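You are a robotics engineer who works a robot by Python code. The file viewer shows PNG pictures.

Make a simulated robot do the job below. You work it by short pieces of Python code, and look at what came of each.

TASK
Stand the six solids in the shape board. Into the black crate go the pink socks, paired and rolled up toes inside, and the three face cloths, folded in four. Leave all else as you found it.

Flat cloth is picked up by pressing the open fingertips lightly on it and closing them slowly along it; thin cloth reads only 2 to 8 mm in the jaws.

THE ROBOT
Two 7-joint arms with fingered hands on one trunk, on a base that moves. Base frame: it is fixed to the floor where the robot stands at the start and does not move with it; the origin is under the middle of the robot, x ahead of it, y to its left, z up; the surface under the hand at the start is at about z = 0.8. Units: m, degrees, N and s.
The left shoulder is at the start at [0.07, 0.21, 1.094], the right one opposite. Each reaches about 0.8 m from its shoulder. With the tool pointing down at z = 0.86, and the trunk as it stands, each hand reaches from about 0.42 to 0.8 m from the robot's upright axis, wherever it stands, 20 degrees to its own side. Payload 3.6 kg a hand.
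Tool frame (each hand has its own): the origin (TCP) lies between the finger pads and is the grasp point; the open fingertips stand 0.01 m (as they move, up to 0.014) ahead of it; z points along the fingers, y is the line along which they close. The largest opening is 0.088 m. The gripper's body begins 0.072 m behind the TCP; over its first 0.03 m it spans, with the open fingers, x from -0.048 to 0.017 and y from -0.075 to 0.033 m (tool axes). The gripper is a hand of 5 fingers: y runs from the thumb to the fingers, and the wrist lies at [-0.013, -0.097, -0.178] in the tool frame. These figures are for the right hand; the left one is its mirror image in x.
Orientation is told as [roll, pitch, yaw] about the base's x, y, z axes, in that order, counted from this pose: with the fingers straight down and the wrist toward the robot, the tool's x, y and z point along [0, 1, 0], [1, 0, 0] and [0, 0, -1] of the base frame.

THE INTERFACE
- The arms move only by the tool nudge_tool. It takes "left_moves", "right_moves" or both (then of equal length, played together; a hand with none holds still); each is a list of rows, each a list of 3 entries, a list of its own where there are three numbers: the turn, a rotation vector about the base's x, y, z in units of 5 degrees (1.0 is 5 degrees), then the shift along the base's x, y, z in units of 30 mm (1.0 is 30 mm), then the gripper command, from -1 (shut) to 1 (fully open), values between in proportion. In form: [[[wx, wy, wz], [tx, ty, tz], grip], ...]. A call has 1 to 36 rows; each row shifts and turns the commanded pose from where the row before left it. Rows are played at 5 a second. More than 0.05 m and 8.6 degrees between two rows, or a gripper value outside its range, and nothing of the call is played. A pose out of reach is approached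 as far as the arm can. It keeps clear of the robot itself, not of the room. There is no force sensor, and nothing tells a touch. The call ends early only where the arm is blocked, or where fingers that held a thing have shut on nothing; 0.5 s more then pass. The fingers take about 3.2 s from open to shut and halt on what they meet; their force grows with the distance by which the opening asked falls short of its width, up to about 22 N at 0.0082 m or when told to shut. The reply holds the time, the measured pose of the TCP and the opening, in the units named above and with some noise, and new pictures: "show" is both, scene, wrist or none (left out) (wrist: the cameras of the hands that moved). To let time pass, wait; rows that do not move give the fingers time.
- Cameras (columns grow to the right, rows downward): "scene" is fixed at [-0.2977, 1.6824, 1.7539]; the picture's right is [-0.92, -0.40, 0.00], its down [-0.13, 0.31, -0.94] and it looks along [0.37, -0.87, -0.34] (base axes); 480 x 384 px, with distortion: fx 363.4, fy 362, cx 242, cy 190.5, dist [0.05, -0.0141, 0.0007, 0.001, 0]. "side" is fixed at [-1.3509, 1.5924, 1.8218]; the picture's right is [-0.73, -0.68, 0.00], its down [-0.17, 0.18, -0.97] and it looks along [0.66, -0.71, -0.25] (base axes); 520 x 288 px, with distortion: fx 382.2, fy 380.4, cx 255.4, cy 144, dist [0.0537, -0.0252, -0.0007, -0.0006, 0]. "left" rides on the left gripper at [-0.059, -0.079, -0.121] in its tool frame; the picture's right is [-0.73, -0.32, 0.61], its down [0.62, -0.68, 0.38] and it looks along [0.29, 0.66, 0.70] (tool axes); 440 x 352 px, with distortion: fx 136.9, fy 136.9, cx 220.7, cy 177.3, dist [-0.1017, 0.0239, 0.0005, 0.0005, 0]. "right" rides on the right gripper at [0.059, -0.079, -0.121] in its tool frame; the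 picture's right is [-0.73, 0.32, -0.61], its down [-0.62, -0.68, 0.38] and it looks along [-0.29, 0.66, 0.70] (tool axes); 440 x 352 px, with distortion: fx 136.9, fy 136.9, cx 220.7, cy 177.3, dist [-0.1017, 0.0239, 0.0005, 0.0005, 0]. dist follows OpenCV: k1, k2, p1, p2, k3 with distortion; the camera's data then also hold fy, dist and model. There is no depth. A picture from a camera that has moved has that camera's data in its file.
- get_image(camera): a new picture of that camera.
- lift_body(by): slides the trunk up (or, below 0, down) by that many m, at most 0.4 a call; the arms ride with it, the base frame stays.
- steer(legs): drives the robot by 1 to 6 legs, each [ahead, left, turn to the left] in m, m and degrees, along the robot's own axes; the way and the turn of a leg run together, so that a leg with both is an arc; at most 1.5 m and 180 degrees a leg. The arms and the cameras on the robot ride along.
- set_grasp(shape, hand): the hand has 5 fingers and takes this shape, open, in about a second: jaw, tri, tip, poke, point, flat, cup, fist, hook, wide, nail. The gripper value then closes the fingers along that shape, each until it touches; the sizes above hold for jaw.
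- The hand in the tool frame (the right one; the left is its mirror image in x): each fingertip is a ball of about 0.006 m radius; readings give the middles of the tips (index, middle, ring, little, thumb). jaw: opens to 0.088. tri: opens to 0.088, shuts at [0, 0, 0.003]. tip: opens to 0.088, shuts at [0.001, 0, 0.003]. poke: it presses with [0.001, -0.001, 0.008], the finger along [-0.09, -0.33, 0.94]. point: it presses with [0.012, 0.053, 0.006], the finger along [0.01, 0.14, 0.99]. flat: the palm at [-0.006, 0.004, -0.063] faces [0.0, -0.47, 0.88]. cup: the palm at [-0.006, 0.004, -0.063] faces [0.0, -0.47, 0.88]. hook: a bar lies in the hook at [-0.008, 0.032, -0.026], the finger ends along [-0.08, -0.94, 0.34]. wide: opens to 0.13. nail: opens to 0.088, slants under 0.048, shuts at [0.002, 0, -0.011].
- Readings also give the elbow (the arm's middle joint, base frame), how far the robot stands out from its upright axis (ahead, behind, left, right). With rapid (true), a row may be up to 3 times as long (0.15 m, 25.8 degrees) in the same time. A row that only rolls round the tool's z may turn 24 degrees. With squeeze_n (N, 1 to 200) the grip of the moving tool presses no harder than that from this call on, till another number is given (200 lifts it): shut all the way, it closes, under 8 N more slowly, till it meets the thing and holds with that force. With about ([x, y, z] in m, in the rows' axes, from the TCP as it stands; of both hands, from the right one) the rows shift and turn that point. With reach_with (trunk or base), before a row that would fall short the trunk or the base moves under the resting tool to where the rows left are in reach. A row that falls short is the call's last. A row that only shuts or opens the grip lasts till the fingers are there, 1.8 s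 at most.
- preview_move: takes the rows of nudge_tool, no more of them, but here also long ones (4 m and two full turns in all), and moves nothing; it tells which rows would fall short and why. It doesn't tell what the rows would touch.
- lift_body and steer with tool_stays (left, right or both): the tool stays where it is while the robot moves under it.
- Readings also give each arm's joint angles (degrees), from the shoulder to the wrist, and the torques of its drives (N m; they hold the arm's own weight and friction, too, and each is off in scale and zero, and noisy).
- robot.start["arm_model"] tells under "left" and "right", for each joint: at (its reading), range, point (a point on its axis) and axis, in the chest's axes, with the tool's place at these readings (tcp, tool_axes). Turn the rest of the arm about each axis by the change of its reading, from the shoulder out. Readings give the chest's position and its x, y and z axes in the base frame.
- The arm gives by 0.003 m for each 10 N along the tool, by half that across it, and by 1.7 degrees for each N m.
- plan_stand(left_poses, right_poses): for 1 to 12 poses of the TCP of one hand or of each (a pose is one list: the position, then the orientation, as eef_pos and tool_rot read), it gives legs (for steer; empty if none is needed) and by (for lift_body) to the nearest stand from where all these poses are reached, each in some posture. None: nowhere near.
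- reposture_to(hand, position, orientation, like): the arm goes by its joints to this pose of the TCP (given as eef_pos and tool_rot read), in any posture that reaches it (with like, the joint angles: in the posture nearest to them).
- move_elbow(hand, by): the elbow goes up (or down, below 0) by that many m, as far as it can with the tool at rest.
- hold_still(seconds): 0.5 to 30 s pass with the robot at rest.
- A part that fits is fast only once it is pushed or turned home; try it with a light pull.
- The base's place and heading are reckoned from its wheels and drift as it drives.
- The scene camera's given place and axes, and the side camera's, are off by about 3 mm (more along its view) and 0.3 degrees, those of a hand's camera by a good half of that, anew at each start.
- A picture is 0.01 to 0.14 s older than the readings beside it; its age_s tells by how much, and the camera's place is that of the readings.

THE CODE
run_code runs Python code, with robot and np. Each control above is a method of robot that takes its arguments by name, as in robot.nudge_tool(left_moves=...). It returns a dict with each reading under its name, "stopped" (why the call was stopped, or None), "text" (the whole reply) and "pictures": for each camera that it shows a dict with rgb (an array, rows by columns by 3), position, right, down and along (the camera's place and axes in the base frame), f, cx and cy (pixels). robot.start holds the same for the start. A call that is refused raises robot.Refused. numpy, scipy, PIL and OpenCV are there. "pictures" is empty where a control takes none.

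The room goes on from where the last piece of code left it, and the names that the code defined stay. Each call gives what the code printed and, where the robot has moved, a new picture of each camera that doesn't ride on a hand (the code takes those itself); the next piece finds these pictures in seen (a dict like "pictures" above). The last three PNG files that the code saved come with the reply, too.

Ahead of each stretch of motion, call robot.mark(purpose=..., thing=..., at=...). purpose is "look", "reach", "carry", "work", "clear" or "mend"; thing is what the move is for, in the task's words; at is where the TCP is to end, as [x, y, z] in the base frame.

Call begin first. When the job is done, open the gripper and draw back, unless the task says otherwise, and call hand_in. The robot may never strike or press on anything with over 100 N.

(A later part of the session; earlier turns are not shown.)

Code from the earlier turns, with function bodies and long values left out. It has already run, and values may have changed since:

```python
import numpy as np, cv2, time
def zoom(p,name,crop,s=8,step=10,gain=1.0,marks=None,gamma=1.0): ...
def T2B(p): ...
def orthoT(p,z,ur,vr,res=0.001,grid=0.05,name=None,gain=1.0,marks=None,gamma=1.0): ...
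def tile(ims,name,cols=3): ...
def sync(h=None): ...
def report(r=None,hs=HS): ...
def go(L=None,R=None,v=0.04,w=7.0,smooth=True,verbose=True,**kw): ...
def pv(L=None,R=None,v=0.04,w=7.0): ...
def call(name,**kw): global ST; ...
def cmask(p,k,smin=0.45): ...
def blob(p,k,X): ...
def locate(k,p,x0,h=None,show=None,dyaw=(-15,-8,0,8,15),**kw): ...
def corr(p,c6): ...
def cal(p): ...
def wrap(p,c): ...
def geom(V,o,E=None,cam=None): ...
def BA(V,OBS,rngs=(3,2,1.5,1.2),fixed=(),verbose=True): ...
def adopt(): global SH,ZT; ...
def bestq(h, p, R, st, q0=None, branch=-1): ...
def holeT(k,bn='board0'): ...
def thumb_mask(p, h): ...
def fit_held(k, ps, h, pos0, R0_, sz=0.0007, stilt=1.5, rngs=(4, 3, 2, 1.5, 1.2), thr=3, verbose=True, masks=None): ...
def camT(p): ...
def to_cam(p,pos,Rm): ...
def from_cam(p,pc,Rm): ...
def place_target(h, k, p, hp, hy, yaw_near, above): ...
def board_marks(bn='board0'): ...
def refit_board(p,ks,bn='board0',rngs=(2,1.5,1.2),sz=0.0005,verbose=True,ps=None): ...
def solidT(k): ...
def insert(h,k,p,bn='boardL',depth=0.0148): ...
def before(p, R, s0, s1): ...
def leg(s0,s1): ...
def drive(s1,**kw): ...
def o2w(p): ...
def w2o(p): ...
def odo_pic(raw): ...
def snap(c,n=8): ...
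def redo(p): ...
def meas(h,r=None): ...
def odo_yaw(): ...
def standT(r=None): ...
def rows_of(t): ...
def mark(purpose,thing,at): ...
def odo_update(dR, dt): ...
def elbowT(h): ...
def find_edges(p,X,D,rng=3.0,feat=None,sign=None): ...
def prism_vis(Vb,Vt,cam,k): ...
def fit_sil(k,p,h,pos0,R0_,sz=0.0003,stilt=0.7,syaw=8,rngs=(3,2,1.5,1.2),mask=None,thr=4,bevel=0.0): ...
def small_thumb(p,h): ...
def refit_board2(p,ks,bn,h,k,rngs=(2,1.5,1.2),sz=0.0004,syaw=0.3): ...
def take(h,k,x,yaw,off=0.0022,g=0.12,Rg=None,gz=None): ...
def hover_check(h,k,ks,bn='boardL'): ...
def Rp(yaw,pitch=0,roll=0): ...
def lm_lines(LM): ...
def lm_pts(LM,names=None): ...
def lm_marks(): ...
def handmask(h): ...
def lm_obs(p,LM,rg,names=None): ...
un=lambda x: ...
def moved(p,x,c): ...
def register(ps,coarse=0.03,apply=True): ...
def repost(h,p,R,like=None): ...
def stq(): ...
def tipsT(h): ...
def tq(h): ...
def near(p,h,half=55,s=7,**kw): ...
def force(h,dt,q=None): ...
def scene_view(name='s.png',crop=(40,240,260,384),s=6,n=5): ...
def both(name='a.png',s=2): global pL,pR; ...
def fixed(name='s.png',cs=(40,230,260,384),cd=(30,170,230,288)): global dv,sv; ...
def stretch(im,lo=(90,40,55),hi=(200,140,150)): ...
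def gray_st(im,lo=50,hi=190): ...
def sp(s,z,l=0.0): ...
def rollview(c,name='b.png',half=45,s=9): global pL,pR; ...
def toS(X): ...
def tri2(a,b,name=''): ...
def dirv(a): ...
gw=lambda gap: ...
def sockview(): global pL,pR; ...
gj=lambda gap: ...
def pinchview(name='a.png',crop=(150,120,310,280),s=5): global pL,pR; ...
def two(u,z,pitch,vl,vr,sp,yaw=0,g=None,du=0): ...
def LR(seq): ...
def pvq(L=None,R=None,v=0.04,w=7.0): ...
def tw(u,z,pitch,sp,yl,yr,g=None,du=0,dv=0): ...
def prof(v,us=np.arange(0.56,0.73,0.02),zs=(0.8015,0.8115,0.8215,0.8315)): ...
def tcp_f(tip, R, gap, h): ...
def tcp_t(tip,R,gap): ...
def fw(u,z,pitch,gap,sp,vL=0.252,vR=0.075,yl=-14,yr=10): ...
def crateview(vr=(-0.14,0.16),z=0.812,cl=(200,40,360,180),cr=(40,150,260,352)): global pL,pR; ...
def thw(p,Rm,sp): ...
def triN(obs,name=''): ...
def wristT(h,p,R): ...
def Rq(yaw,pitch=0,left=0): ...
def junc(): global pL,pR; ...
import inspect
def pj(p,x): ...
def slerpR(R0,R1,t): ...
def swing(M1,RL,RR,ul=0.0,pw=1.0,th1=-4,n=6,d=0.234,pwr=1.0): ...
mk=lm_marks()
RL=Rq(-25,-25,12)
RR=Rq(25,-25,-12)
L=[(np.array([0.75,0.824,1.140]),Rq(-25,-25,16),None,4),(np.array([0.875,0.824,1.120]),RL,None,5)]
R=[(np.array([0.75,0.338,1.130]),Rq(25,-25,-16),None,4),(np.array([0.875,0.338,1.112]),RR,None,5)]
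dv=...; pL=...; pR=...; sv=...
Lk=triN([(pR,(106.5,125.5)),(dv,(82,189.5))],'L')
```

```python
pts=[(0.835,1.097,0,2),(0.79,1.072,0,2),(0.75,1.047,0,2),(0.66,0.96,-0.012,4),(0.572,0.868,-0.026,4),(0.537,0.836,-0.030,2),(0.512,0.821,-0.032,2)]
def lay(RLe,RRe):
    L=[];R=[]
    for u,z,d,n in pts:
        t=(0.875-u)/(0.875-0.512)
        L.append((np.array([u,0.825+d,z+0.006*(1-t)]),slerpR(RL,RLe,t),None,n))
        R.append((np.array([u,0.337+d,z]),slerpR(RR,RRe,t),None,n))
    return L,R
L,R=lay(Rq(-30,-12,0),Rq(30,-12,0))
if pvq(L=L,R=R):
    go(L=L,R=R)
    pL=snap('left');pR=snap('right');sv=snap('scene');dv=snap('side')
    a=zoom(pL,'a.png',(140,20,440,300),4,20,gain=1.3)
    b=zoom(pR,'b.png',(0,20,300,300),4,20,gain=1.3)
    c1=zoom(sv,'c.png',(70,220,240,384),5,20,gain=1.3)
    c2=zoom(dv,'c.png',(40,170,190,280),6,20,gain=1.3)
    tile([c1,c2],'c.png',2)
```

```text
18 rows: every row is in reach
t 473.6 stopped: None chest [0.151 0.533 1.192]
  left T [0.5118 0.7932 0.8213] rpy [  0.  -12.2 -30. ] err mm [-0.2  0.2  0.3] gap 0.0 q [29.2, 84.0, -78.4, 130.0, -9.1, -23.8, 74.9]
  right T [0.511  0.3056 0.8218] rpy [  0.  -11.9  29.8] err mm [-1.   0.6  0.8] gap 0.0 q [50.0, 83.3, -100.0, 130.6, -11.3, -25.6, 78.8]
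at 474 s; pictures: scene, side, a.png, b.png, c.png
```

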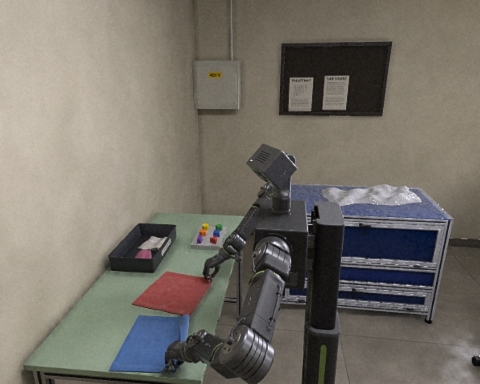

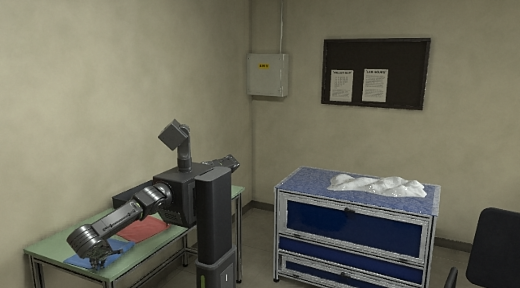

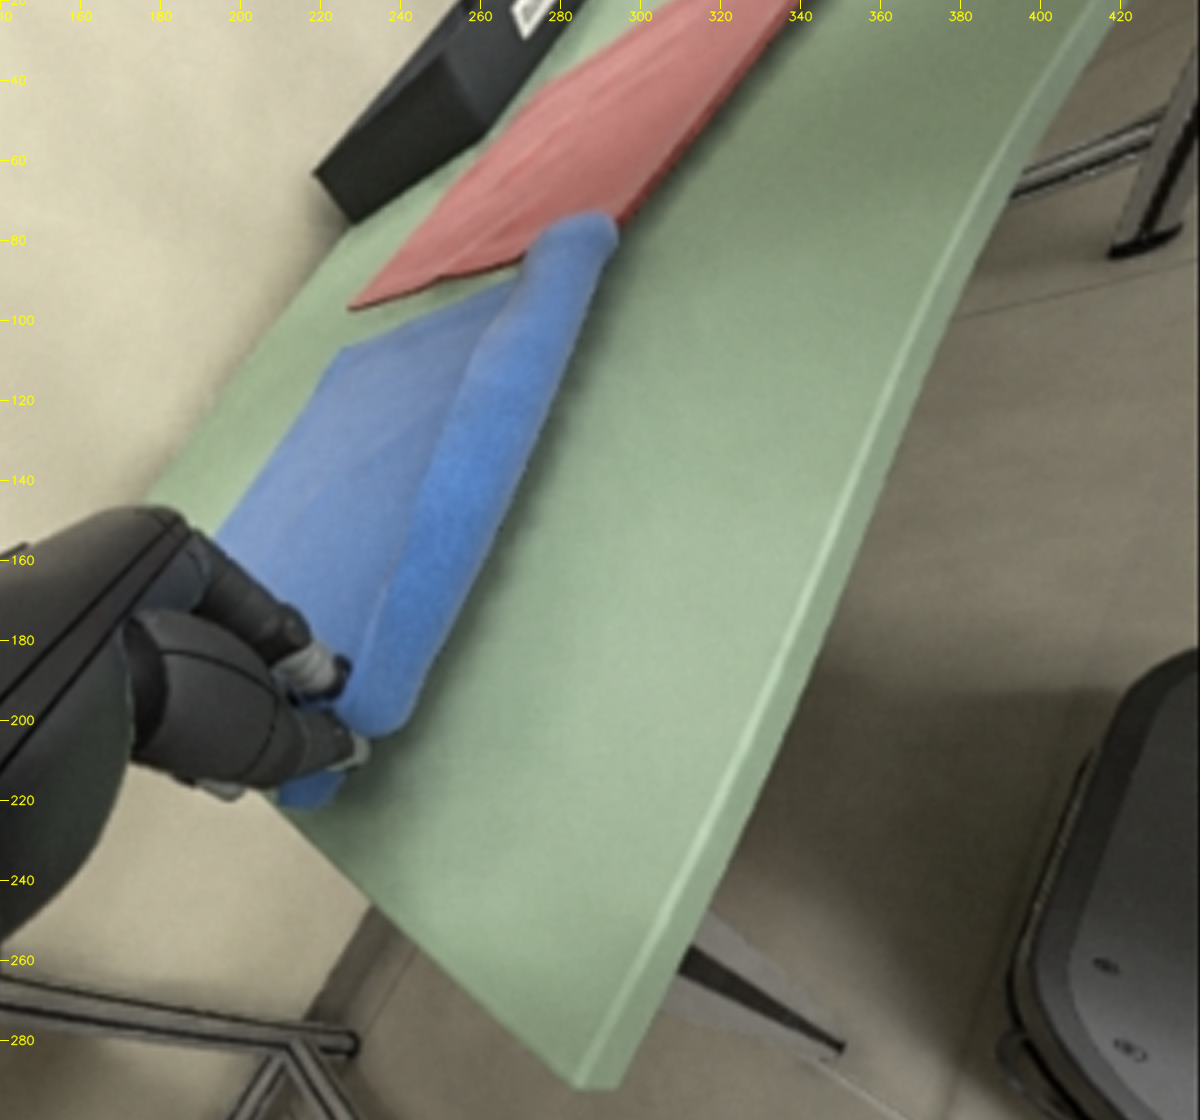

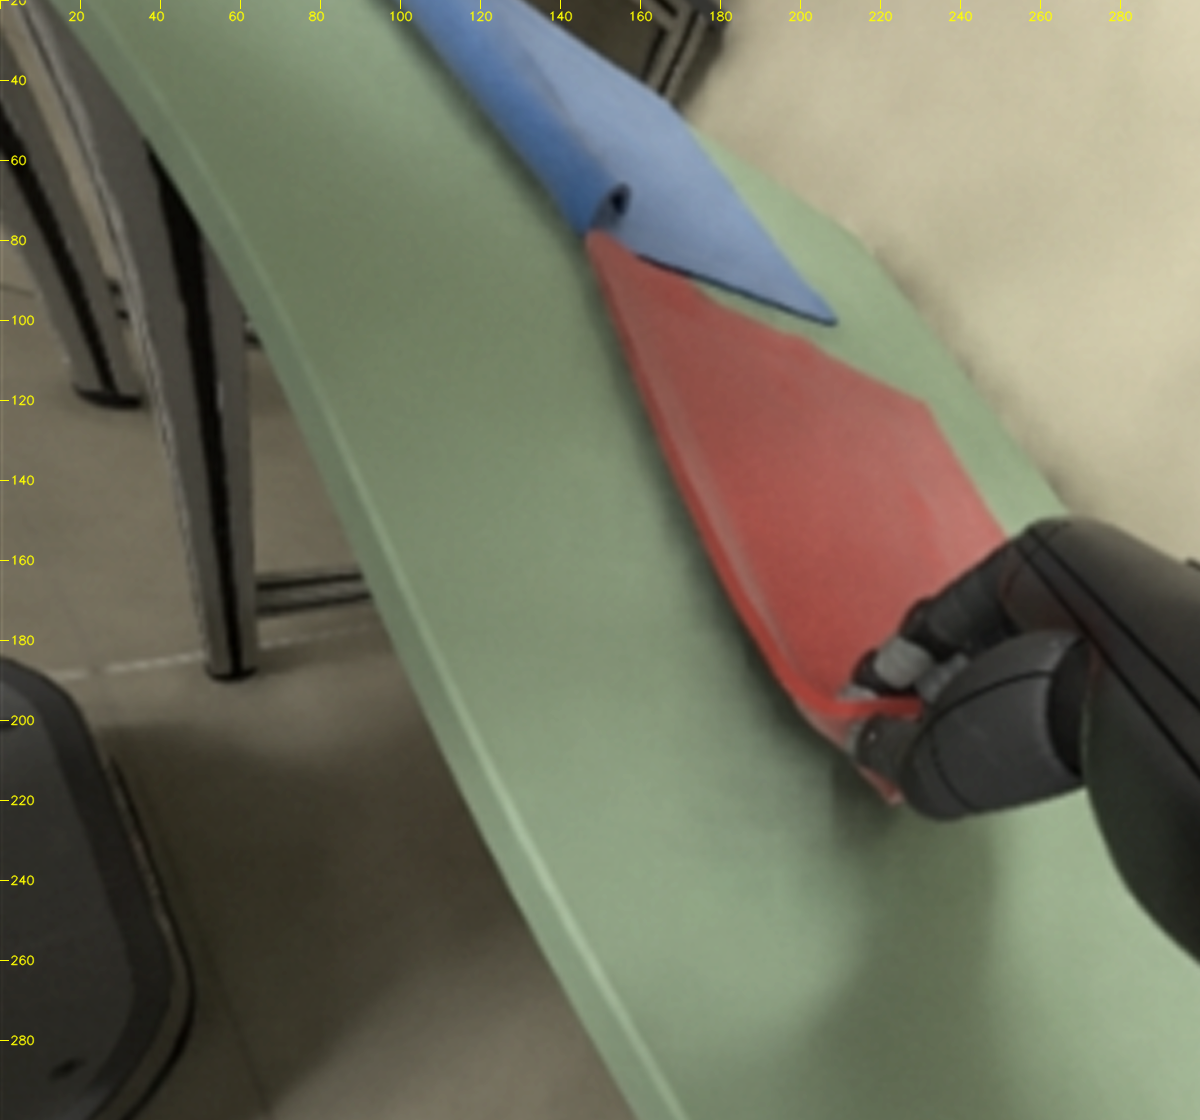

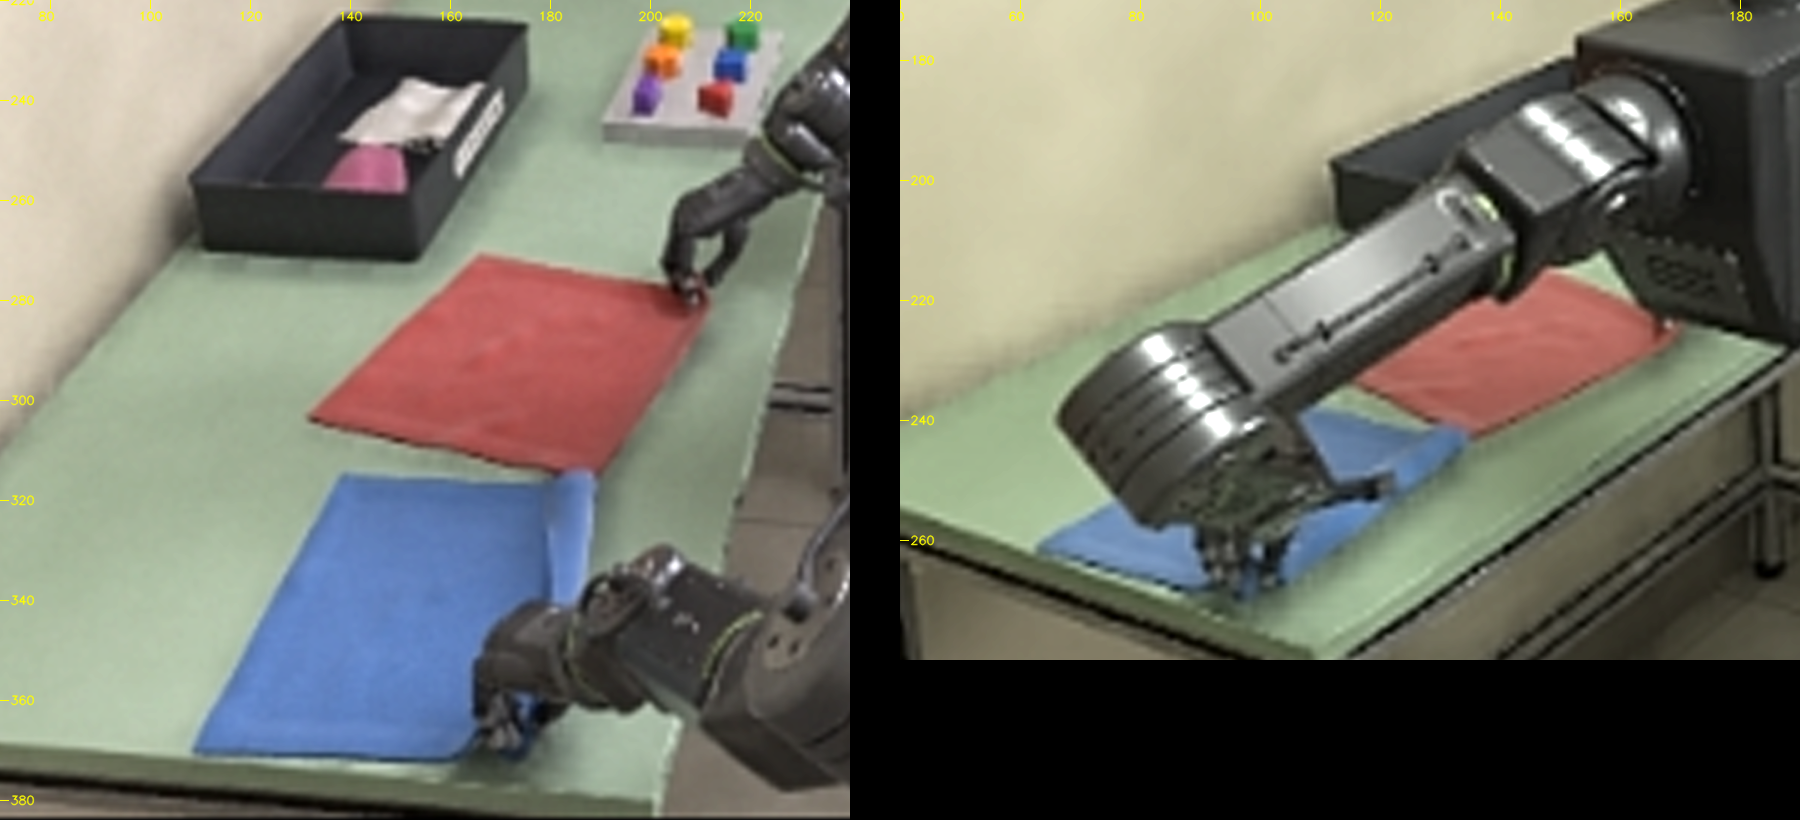

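```python
a=orthoT(sv,0.804,(0.42,0.90),(0.18,0.86),0.0007,0.05,'a.png',gain=1.3)
b=zoom(pR,'b.png',(125,50,185,100),14,5,gain=1.4)
c=zoom(pL,'c.png',(250,55,310,105),14,5,gain=1.4)
tile([b,c],'b.png',2)
```

```text
at 474 s; pictures: a.png, c.png, b.png
```

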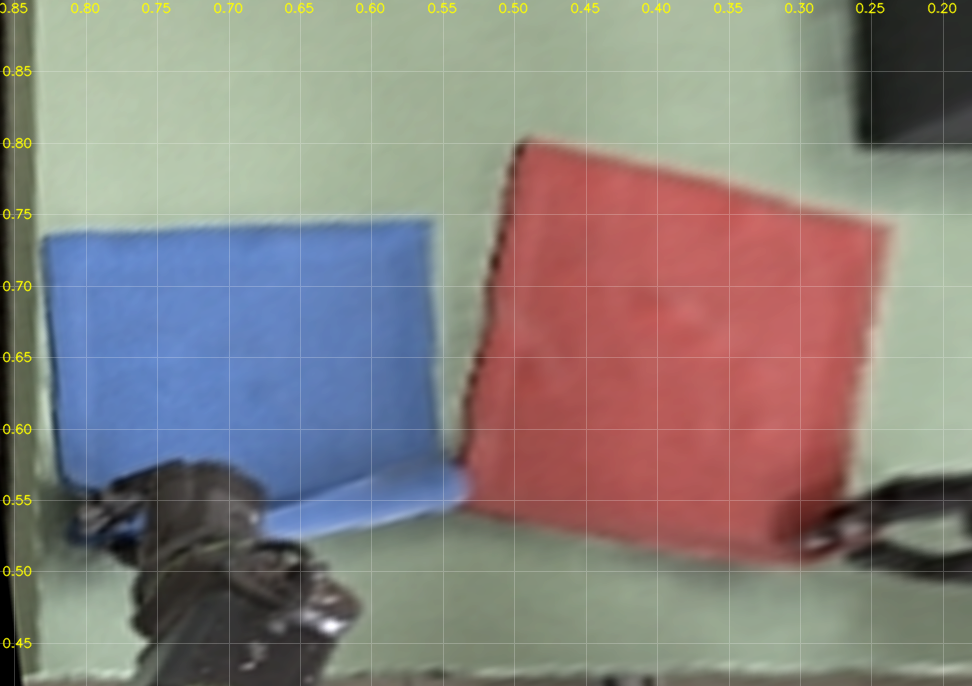

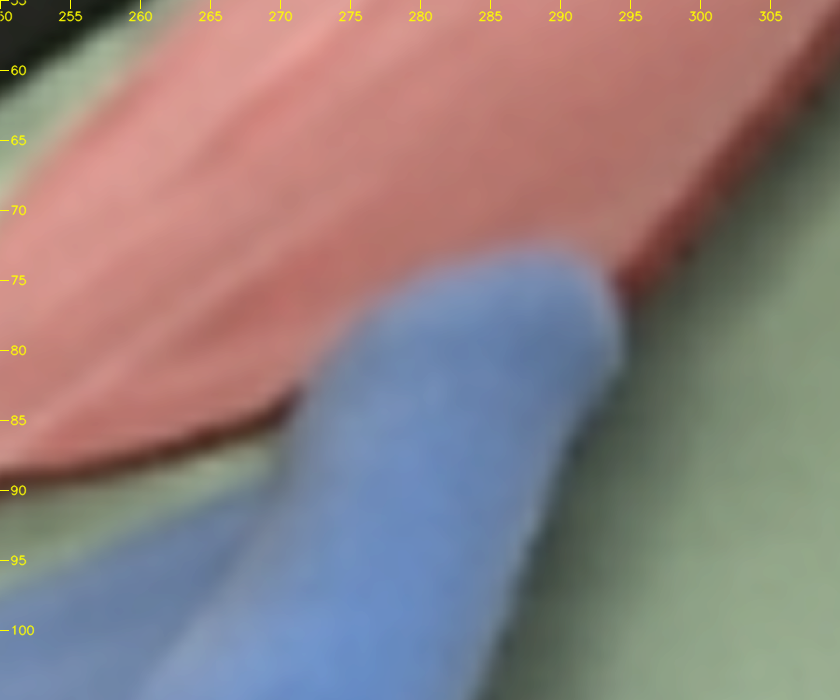

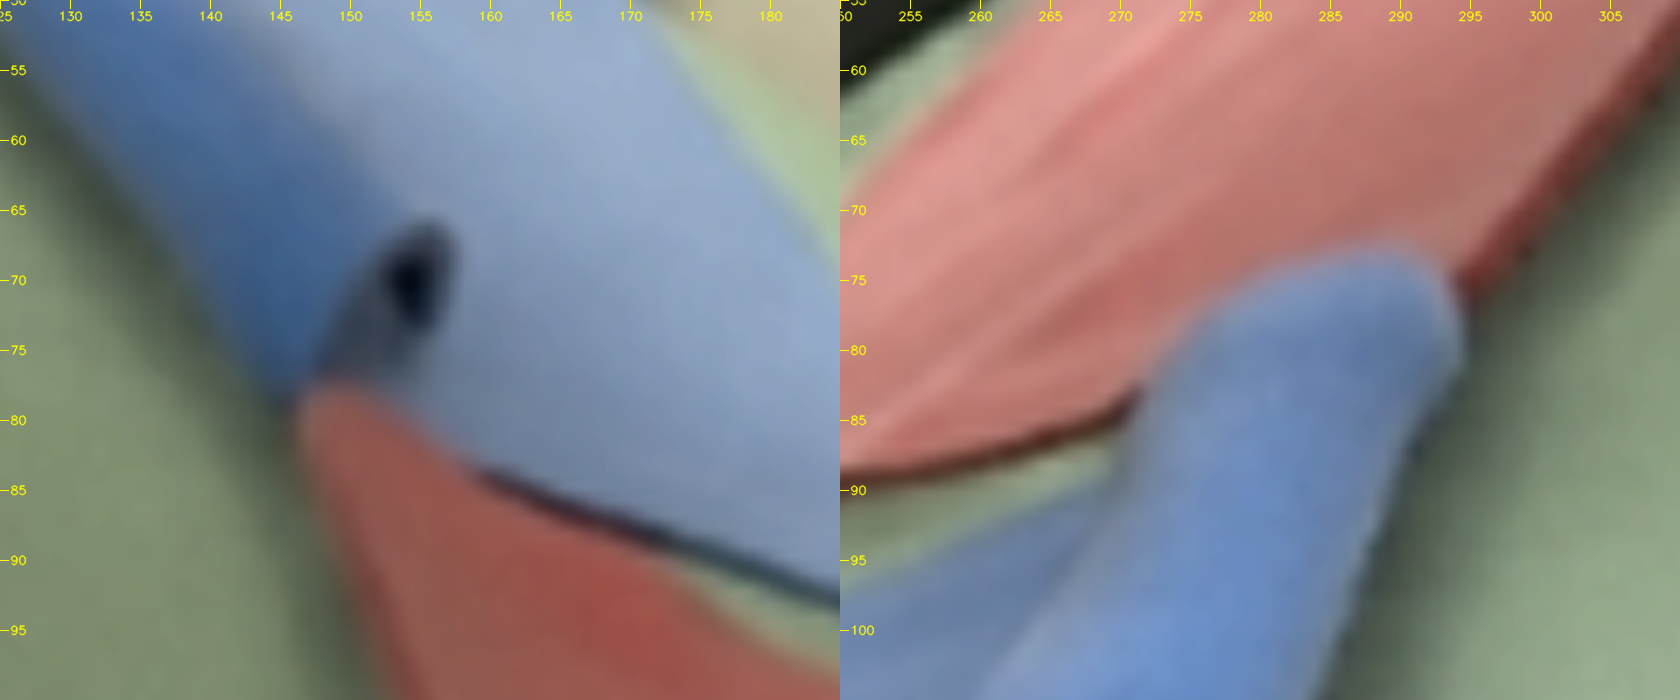

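```python
g=gj(0.024)
L=[(np.array([0.497,0.790,0.825]),Rq(-30,-30,0),None,3),(None,None,g,1),(np.array([0.488,0.793,0.826]),None,g,2),(np.array([0.468,0.800,0.832]),Rq(-35,-24,0),g,2),(np.array([0.470,0.795,0.875]),Rq(-45,-10,0),gj(0.034),3)]
R=[(np.array([0.503,0.308,0.825]),Rq(30,-30,0),None,3),(None,None,g,1),(np.array([0.494,0.305,0.826]),None,g,2),(np.array([0.472,0.297,0.832]),Rq(35,-24,0),g,2),(np.array([0.474,0.305,0.875]),Rq(45,-10,0),gj(0.034),3)]
if pvq(L=L,R=R):
    mark('clear','red and blue face cloths (corners)',(0.47,0.795,0.875))
    go(L=L,R=R,smooth=False)
    pL=snap('left');pR=snap('right');sv=snap('scene');dv=snap('side')
    a=zoom(pL,'a.png',(140,0,440,280),4,20,gain=1.3)
    b=zoom(pR,'b.png',(0,0,300,280),4,20,gain=1.3)
    c=orthoT(sv,0.804,(0.42,0.90),(0.18,0.86),0.0007,0.05,'c.png',gain=1.3)
```

```text
11 rows: every row is in reach
t 477.6 stopped: None chest [0.151 0.533 1.192]
  left T [0.4692 0.7954 0.8756] rpy [  0.2 -10.1 -45. ] err mm [-0.8  0.4  0.6] gap 0.0336 q [-9.9, 101.3, -38.0, 138.3, -6.5, -10.0, 71.9]
  right T [0.4733 0.3056 0.8753] rpy [  0.  -10.2  45. ] err mm [-0.7  0.6  0.3] gap 0.0328 q [15.1, 95.8, -58.9, 138.2, 27.3, -12.8, 36.1]
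at 478 s; pictures: scene, side, a.png, b.png, c.png
```

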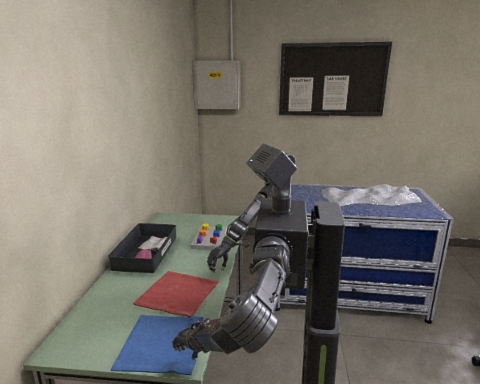

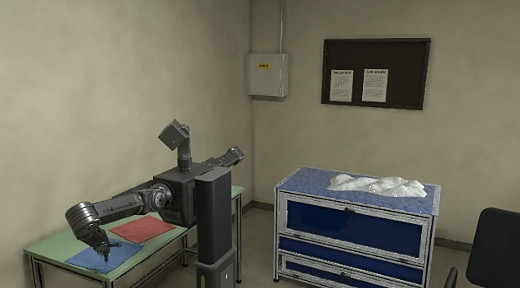

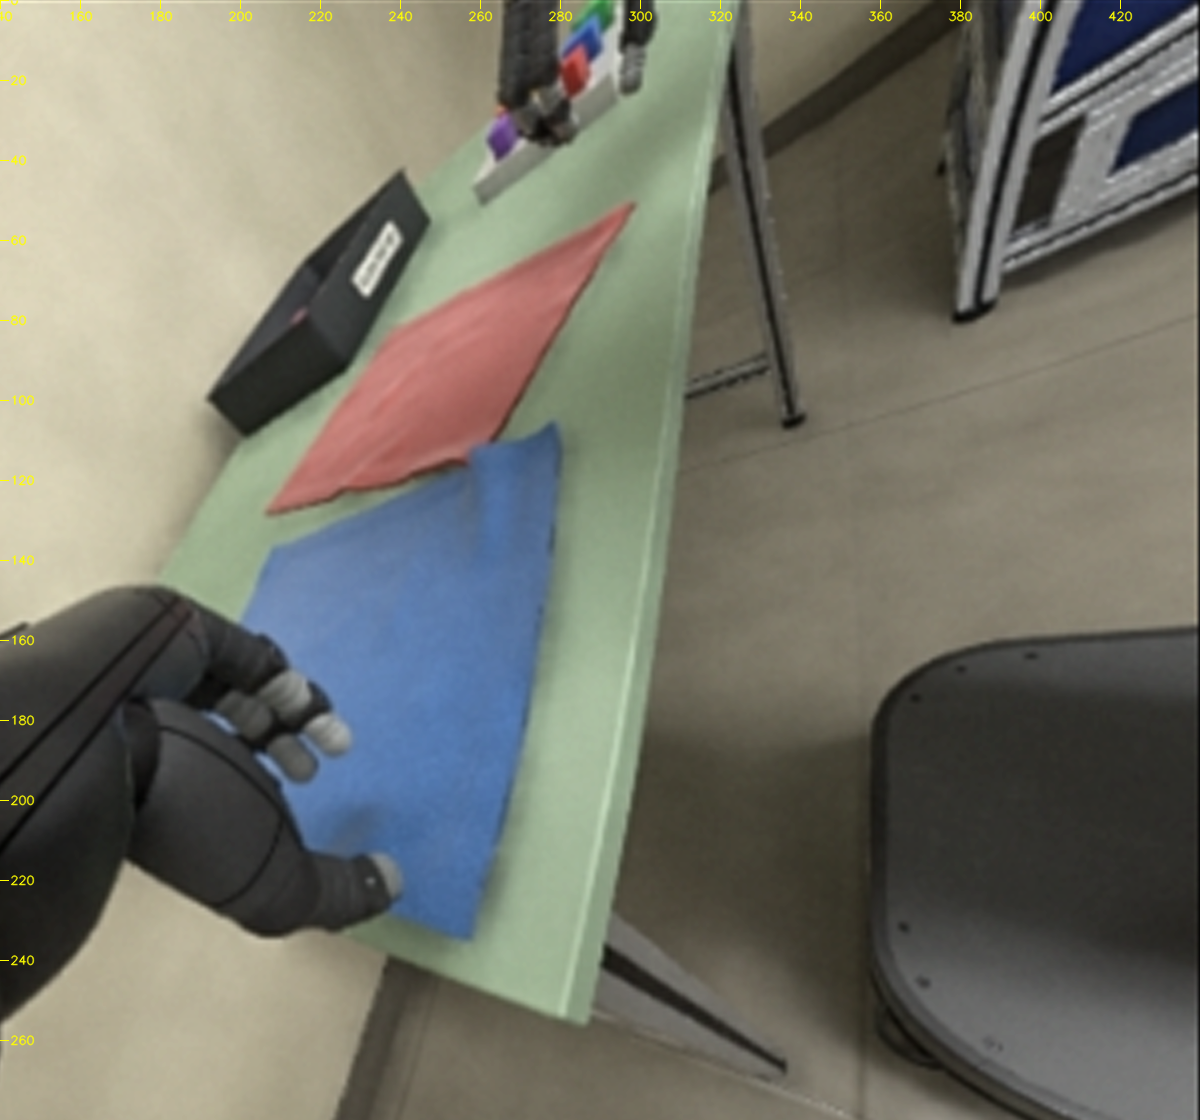

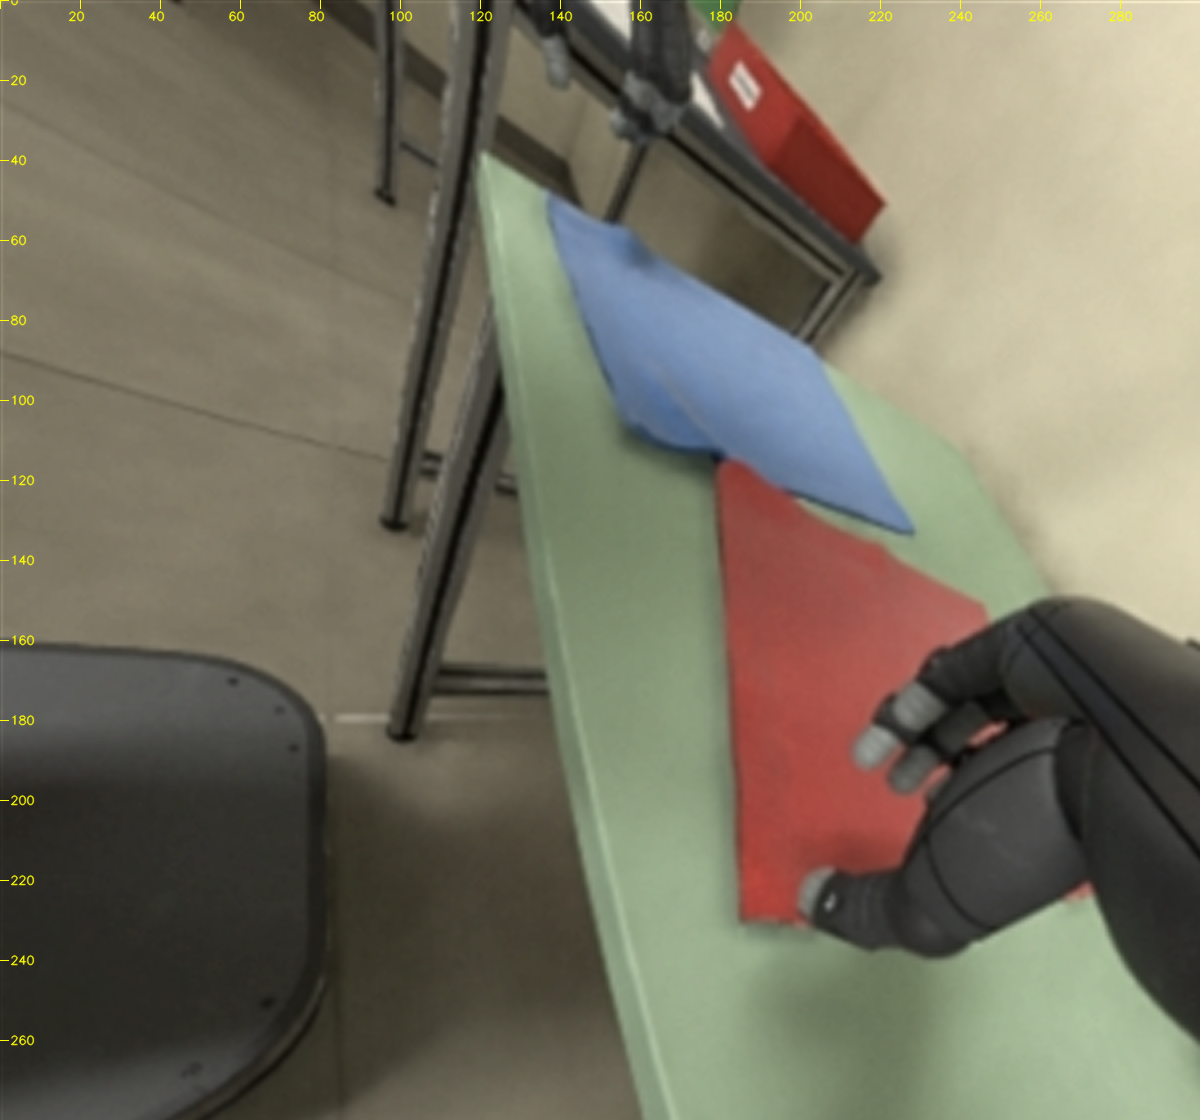

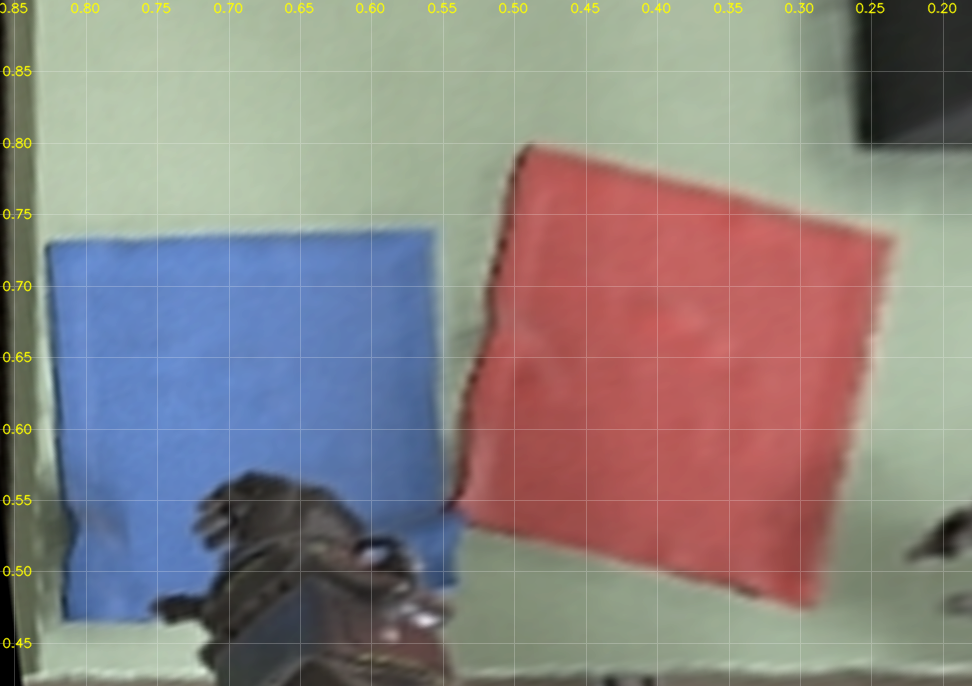

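```python
a=orthoT(pL,0.804,(0.42,0.85),(0.18,0.86),0.0007,0.05,'a.png',gain=1.3)
b=orthoT(pR,0.804,(0.42,0.85),(0.18,0.86),0.0007,0.05,'b.png',gain=1.3)
tile([a,b],'a.png',1)
b=zoom(pR,'b.png',(150,90,210,140),14,5,gain=1.4)
c=zoom(pL,'c.png',(230,90,290,140),14,5,gain=1.4)
tile([b,c],'b.png',2)
c=zoom(sv,'c.png',(165,300,205,330),22,5,gain=1.3)
```

```text
at 478 s; pictures: a.png, b.png, c.png
```

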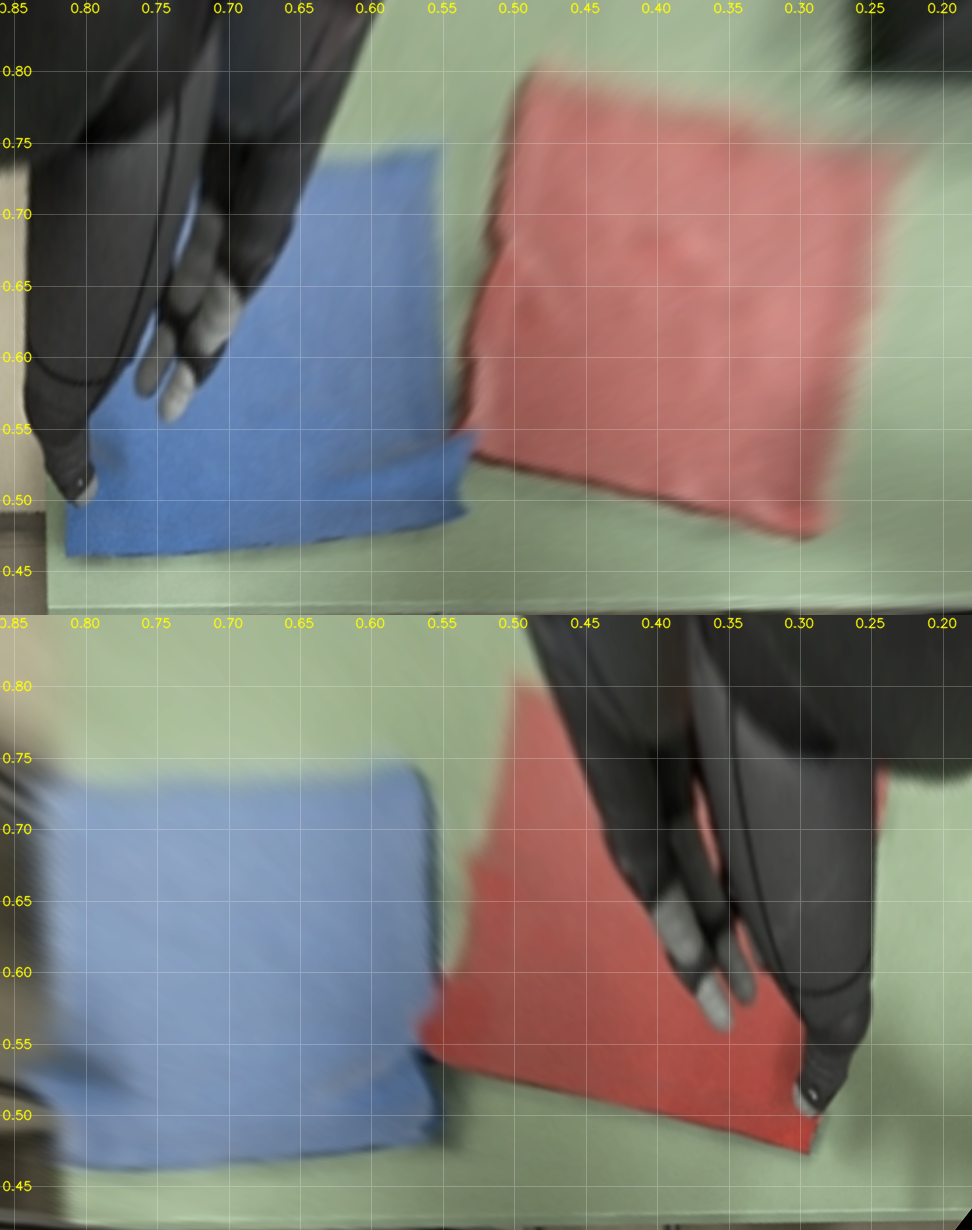

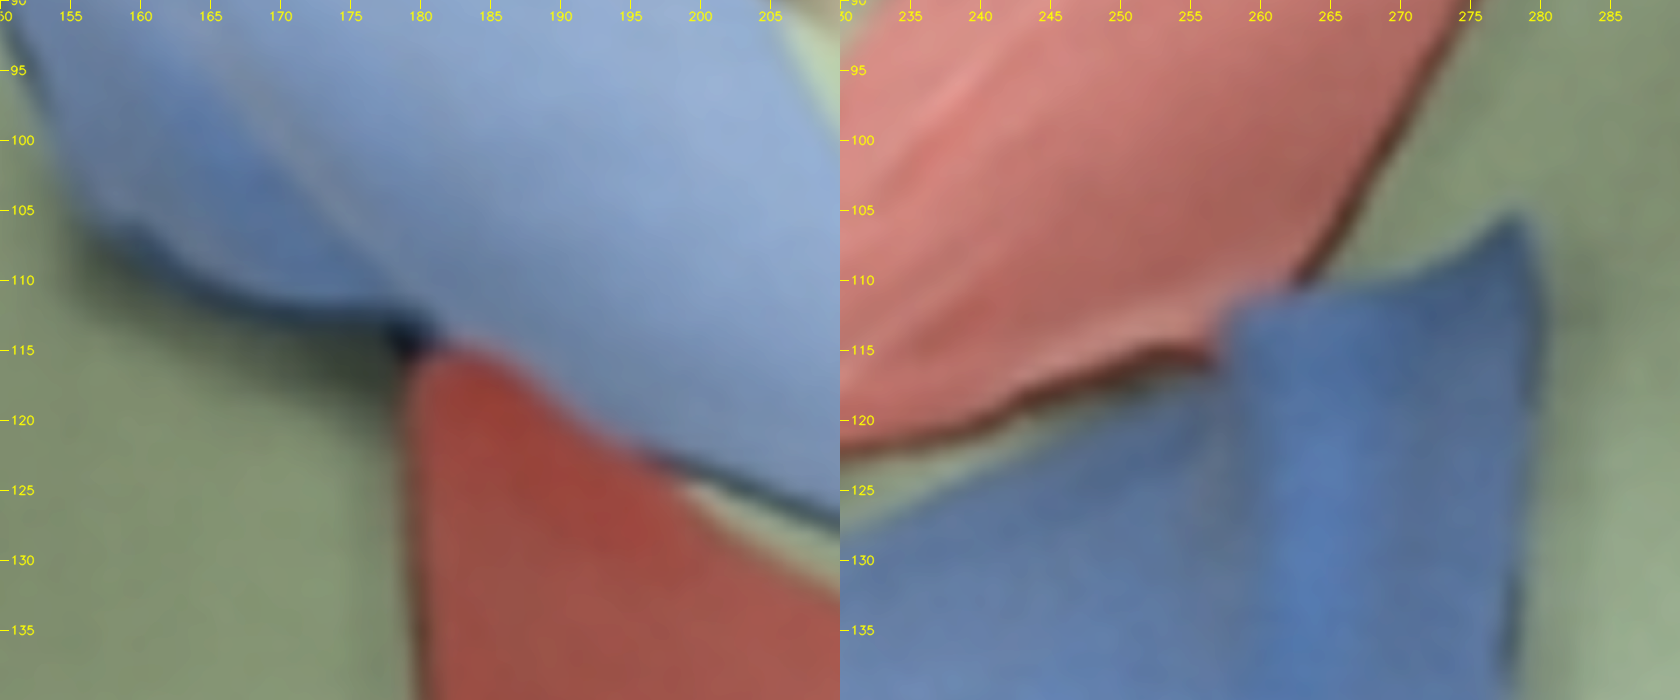

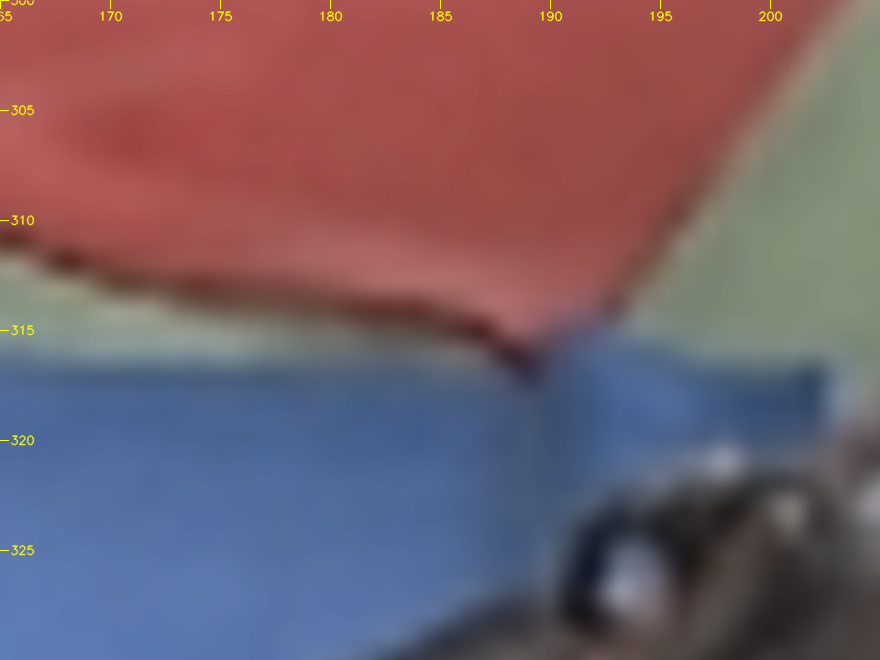

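```python
import types
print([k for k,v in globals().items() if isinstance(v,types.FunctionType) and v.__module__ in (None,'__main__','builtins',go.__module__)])
for h in ['left','right']:
    p,R_=meas(h); print(h,((tipsT(h)-p)@R_).round(4))
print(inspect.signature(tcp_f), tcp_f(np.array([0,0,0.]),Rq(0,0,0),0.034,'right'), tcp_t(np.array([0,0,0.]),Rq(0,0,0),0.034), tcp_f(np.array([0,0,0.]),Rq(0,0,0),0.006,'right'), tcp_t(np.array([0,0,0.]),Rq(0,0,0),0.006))
st=tuple(standT())+(1.192,)
for h,p,R_ in [('left',(0.707,0.795,0.811),Rq(-87.7,3,0)),('right',(0.483,0.785,0.811),Rq(92.3,3,0)),('left',(0.712,0.62,0.822),Rq(-87.7,3,0)),('right',(0.49,0.61,0.822),Rq(92.3,3,0)),
  ('right',(0.717,0.27,0.811),Rq(77.5,3,0)),('left',(0.50,0.318,0.811),Rq(-102.5,3,0)),('right',(0.76,0.435,0.822),Rq(77.5,3,0)),('left',(0.543,0.483,0.822),Rq(-102.5,3,0))]:
    m,q=bestq(h,np.array(p),R_,st); print(h,p,round(m),np.round(q))
```

```text
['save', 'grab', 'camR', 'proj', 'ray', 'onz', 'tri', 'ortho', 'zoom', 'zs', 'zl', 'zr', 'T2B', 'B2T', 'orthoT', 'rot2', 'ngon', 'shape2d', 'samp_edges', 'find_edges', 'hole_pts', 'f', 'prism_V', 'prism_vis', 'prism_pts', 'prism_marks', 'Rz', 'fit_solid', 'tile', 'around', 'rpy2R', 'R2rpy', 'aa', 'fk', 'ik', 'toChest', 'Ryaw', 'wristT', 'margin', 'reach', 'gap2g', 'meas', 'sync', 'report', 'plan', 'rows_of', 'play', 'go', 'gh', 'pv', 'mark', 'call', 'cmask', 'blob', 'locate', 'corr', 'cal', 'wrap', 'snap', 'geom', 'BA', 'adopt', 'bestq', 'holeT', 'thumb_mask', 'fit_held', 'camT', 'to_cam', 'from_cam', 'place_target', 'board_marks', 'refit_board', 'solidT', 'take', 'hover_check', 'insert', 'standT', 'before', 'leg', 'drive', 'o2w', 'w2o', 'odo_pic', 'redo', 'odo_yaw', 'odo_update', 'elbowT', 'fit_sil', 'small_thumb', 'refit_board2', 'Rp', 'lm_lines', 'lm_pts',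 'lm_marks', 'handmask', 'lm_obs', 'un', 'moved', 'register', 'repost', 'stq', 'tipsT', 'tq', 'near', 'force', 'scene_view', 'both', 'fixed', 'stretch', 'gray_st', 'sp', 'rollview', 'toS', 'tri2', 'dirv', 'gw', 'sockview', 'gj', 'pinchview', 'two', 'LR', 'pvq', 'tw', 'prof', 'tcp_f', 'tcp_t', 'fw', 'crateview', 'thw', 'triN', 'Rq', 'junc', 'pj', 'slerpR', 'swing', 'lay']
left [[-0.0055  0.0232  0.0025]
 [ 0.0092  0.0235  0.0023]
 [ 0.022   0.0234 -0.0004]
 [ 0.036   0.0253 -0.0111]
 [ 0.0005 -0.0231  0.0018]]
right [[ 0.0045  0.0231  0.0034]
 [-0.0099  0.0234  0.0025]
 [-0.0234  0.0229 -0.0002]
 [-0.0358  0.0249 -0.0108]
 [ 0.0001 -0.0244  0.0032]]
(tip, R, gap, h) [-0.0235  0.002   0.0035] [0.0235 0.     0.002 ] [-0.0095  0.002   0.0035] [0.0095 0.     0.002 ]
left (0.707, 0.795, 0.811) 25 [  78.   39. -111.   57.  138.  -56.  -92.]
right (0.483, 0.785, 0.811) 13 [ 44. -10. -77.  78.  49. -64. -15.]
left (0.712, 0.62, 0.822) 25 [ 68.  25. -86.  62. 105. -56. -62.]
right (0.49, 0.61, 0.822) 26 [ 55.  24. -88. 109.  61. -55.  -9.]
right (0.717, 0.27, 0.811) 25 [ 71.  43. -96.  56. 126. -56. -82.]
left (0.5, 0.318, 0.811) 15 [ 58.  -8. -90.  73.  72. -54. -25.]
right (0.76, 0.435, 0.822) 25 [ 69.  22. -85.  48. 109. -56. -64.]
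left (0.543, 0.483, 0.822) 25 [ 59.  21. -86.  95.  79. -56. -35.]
at 478 s; pictures: none, as the robot has not moved
```

```python
g34=gj(0.034)
RLb=Rq(-87.5,0,0); RRb=Rq(92.5,0,0)
L=[(np.array([0.62,0.80,0.885]),Rq(-70,-4,0),g34,5),(np.array([0.7064,0.795,0.862]),RLb,g34,5),(np.array([0.7064,0.795,0.836]),RLb,g34,5)]
R=[(np.array([0.50,0.48,0.895]),Rq(65,-5,0),g34,5),(np.array([0.49,0.68,0.875]),Rq(85,0,0),g34,5),(np.array([0.4833,0.785,0.836]),RRb,g34,5)]
if pvq(L=L,R=R):
    mark('reach','blue face cloth (outer corners)',(0.7064,0.795,0.811))
    go(L=L,R=R)
    pL=snap('left');pR=snap('right');sv=snap('scene');dv=snap('side')
    mkk=[T2B(np.array([[t[0],t[1],0.804],[t[0]+0.001,t[1],0.804]])) for h in ['left','right'] for t in tipsT(h)[[0,1,2,4]]]
    a=orthoT(pL,0.804,(0.42,0.80),(0.50,0.86),0.0005,0.02,'a.png',gain=1.3,marks=mkk)
    b=orthoT(pR,0.804,(0.42,0.80),(0.50,0.86),0.0005,0.02,'b.png',gain=1.3,marks=mkk)
    tile([a,b],'a.png',2)
    print(tipsT('left'),tipsT('right'))
```

```text
15 rows: every row is in reach
t 483.2 stopped: None chest [0.153 0.535 1.192]
  left T [0.7058 0.7966 0.835 ] rpy [  0.   -0.2 -87.3] err mm [-0.6  1.6 -1. ] gap 0.0336 q [63.4, 44.7, -77.1, 63.0, 113.9, -66.4, -82.1]
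  right T [0.4824 0.7865 0.836 ] rpy [ 0.2 -0.1 92.7] err mm [-0.9  1.5 -0. ] gap 0.0328 q [55.1, -6.0, -87.4, 84.3, 57.8, -55.2, -4.9]
[[0.7014 0.7732 0.8326]
 [0.7161 0.7736 0.8328]
 [0.7289 0.7743 0.8355]
 [0.743  0.7731 0.8462]
 [0.7052 0.8197 0.8331]] [[0.4768 0.8093 0.8327]
 [0.4912 0.8103 0.8335]
 [0.5047 0.8104 0.8362]
 [0.5171 0.813  0.8467]
 [0.4835 0.7621 0.8328]]
at 483 s; pictures: scene, side, b.png, a.png
```

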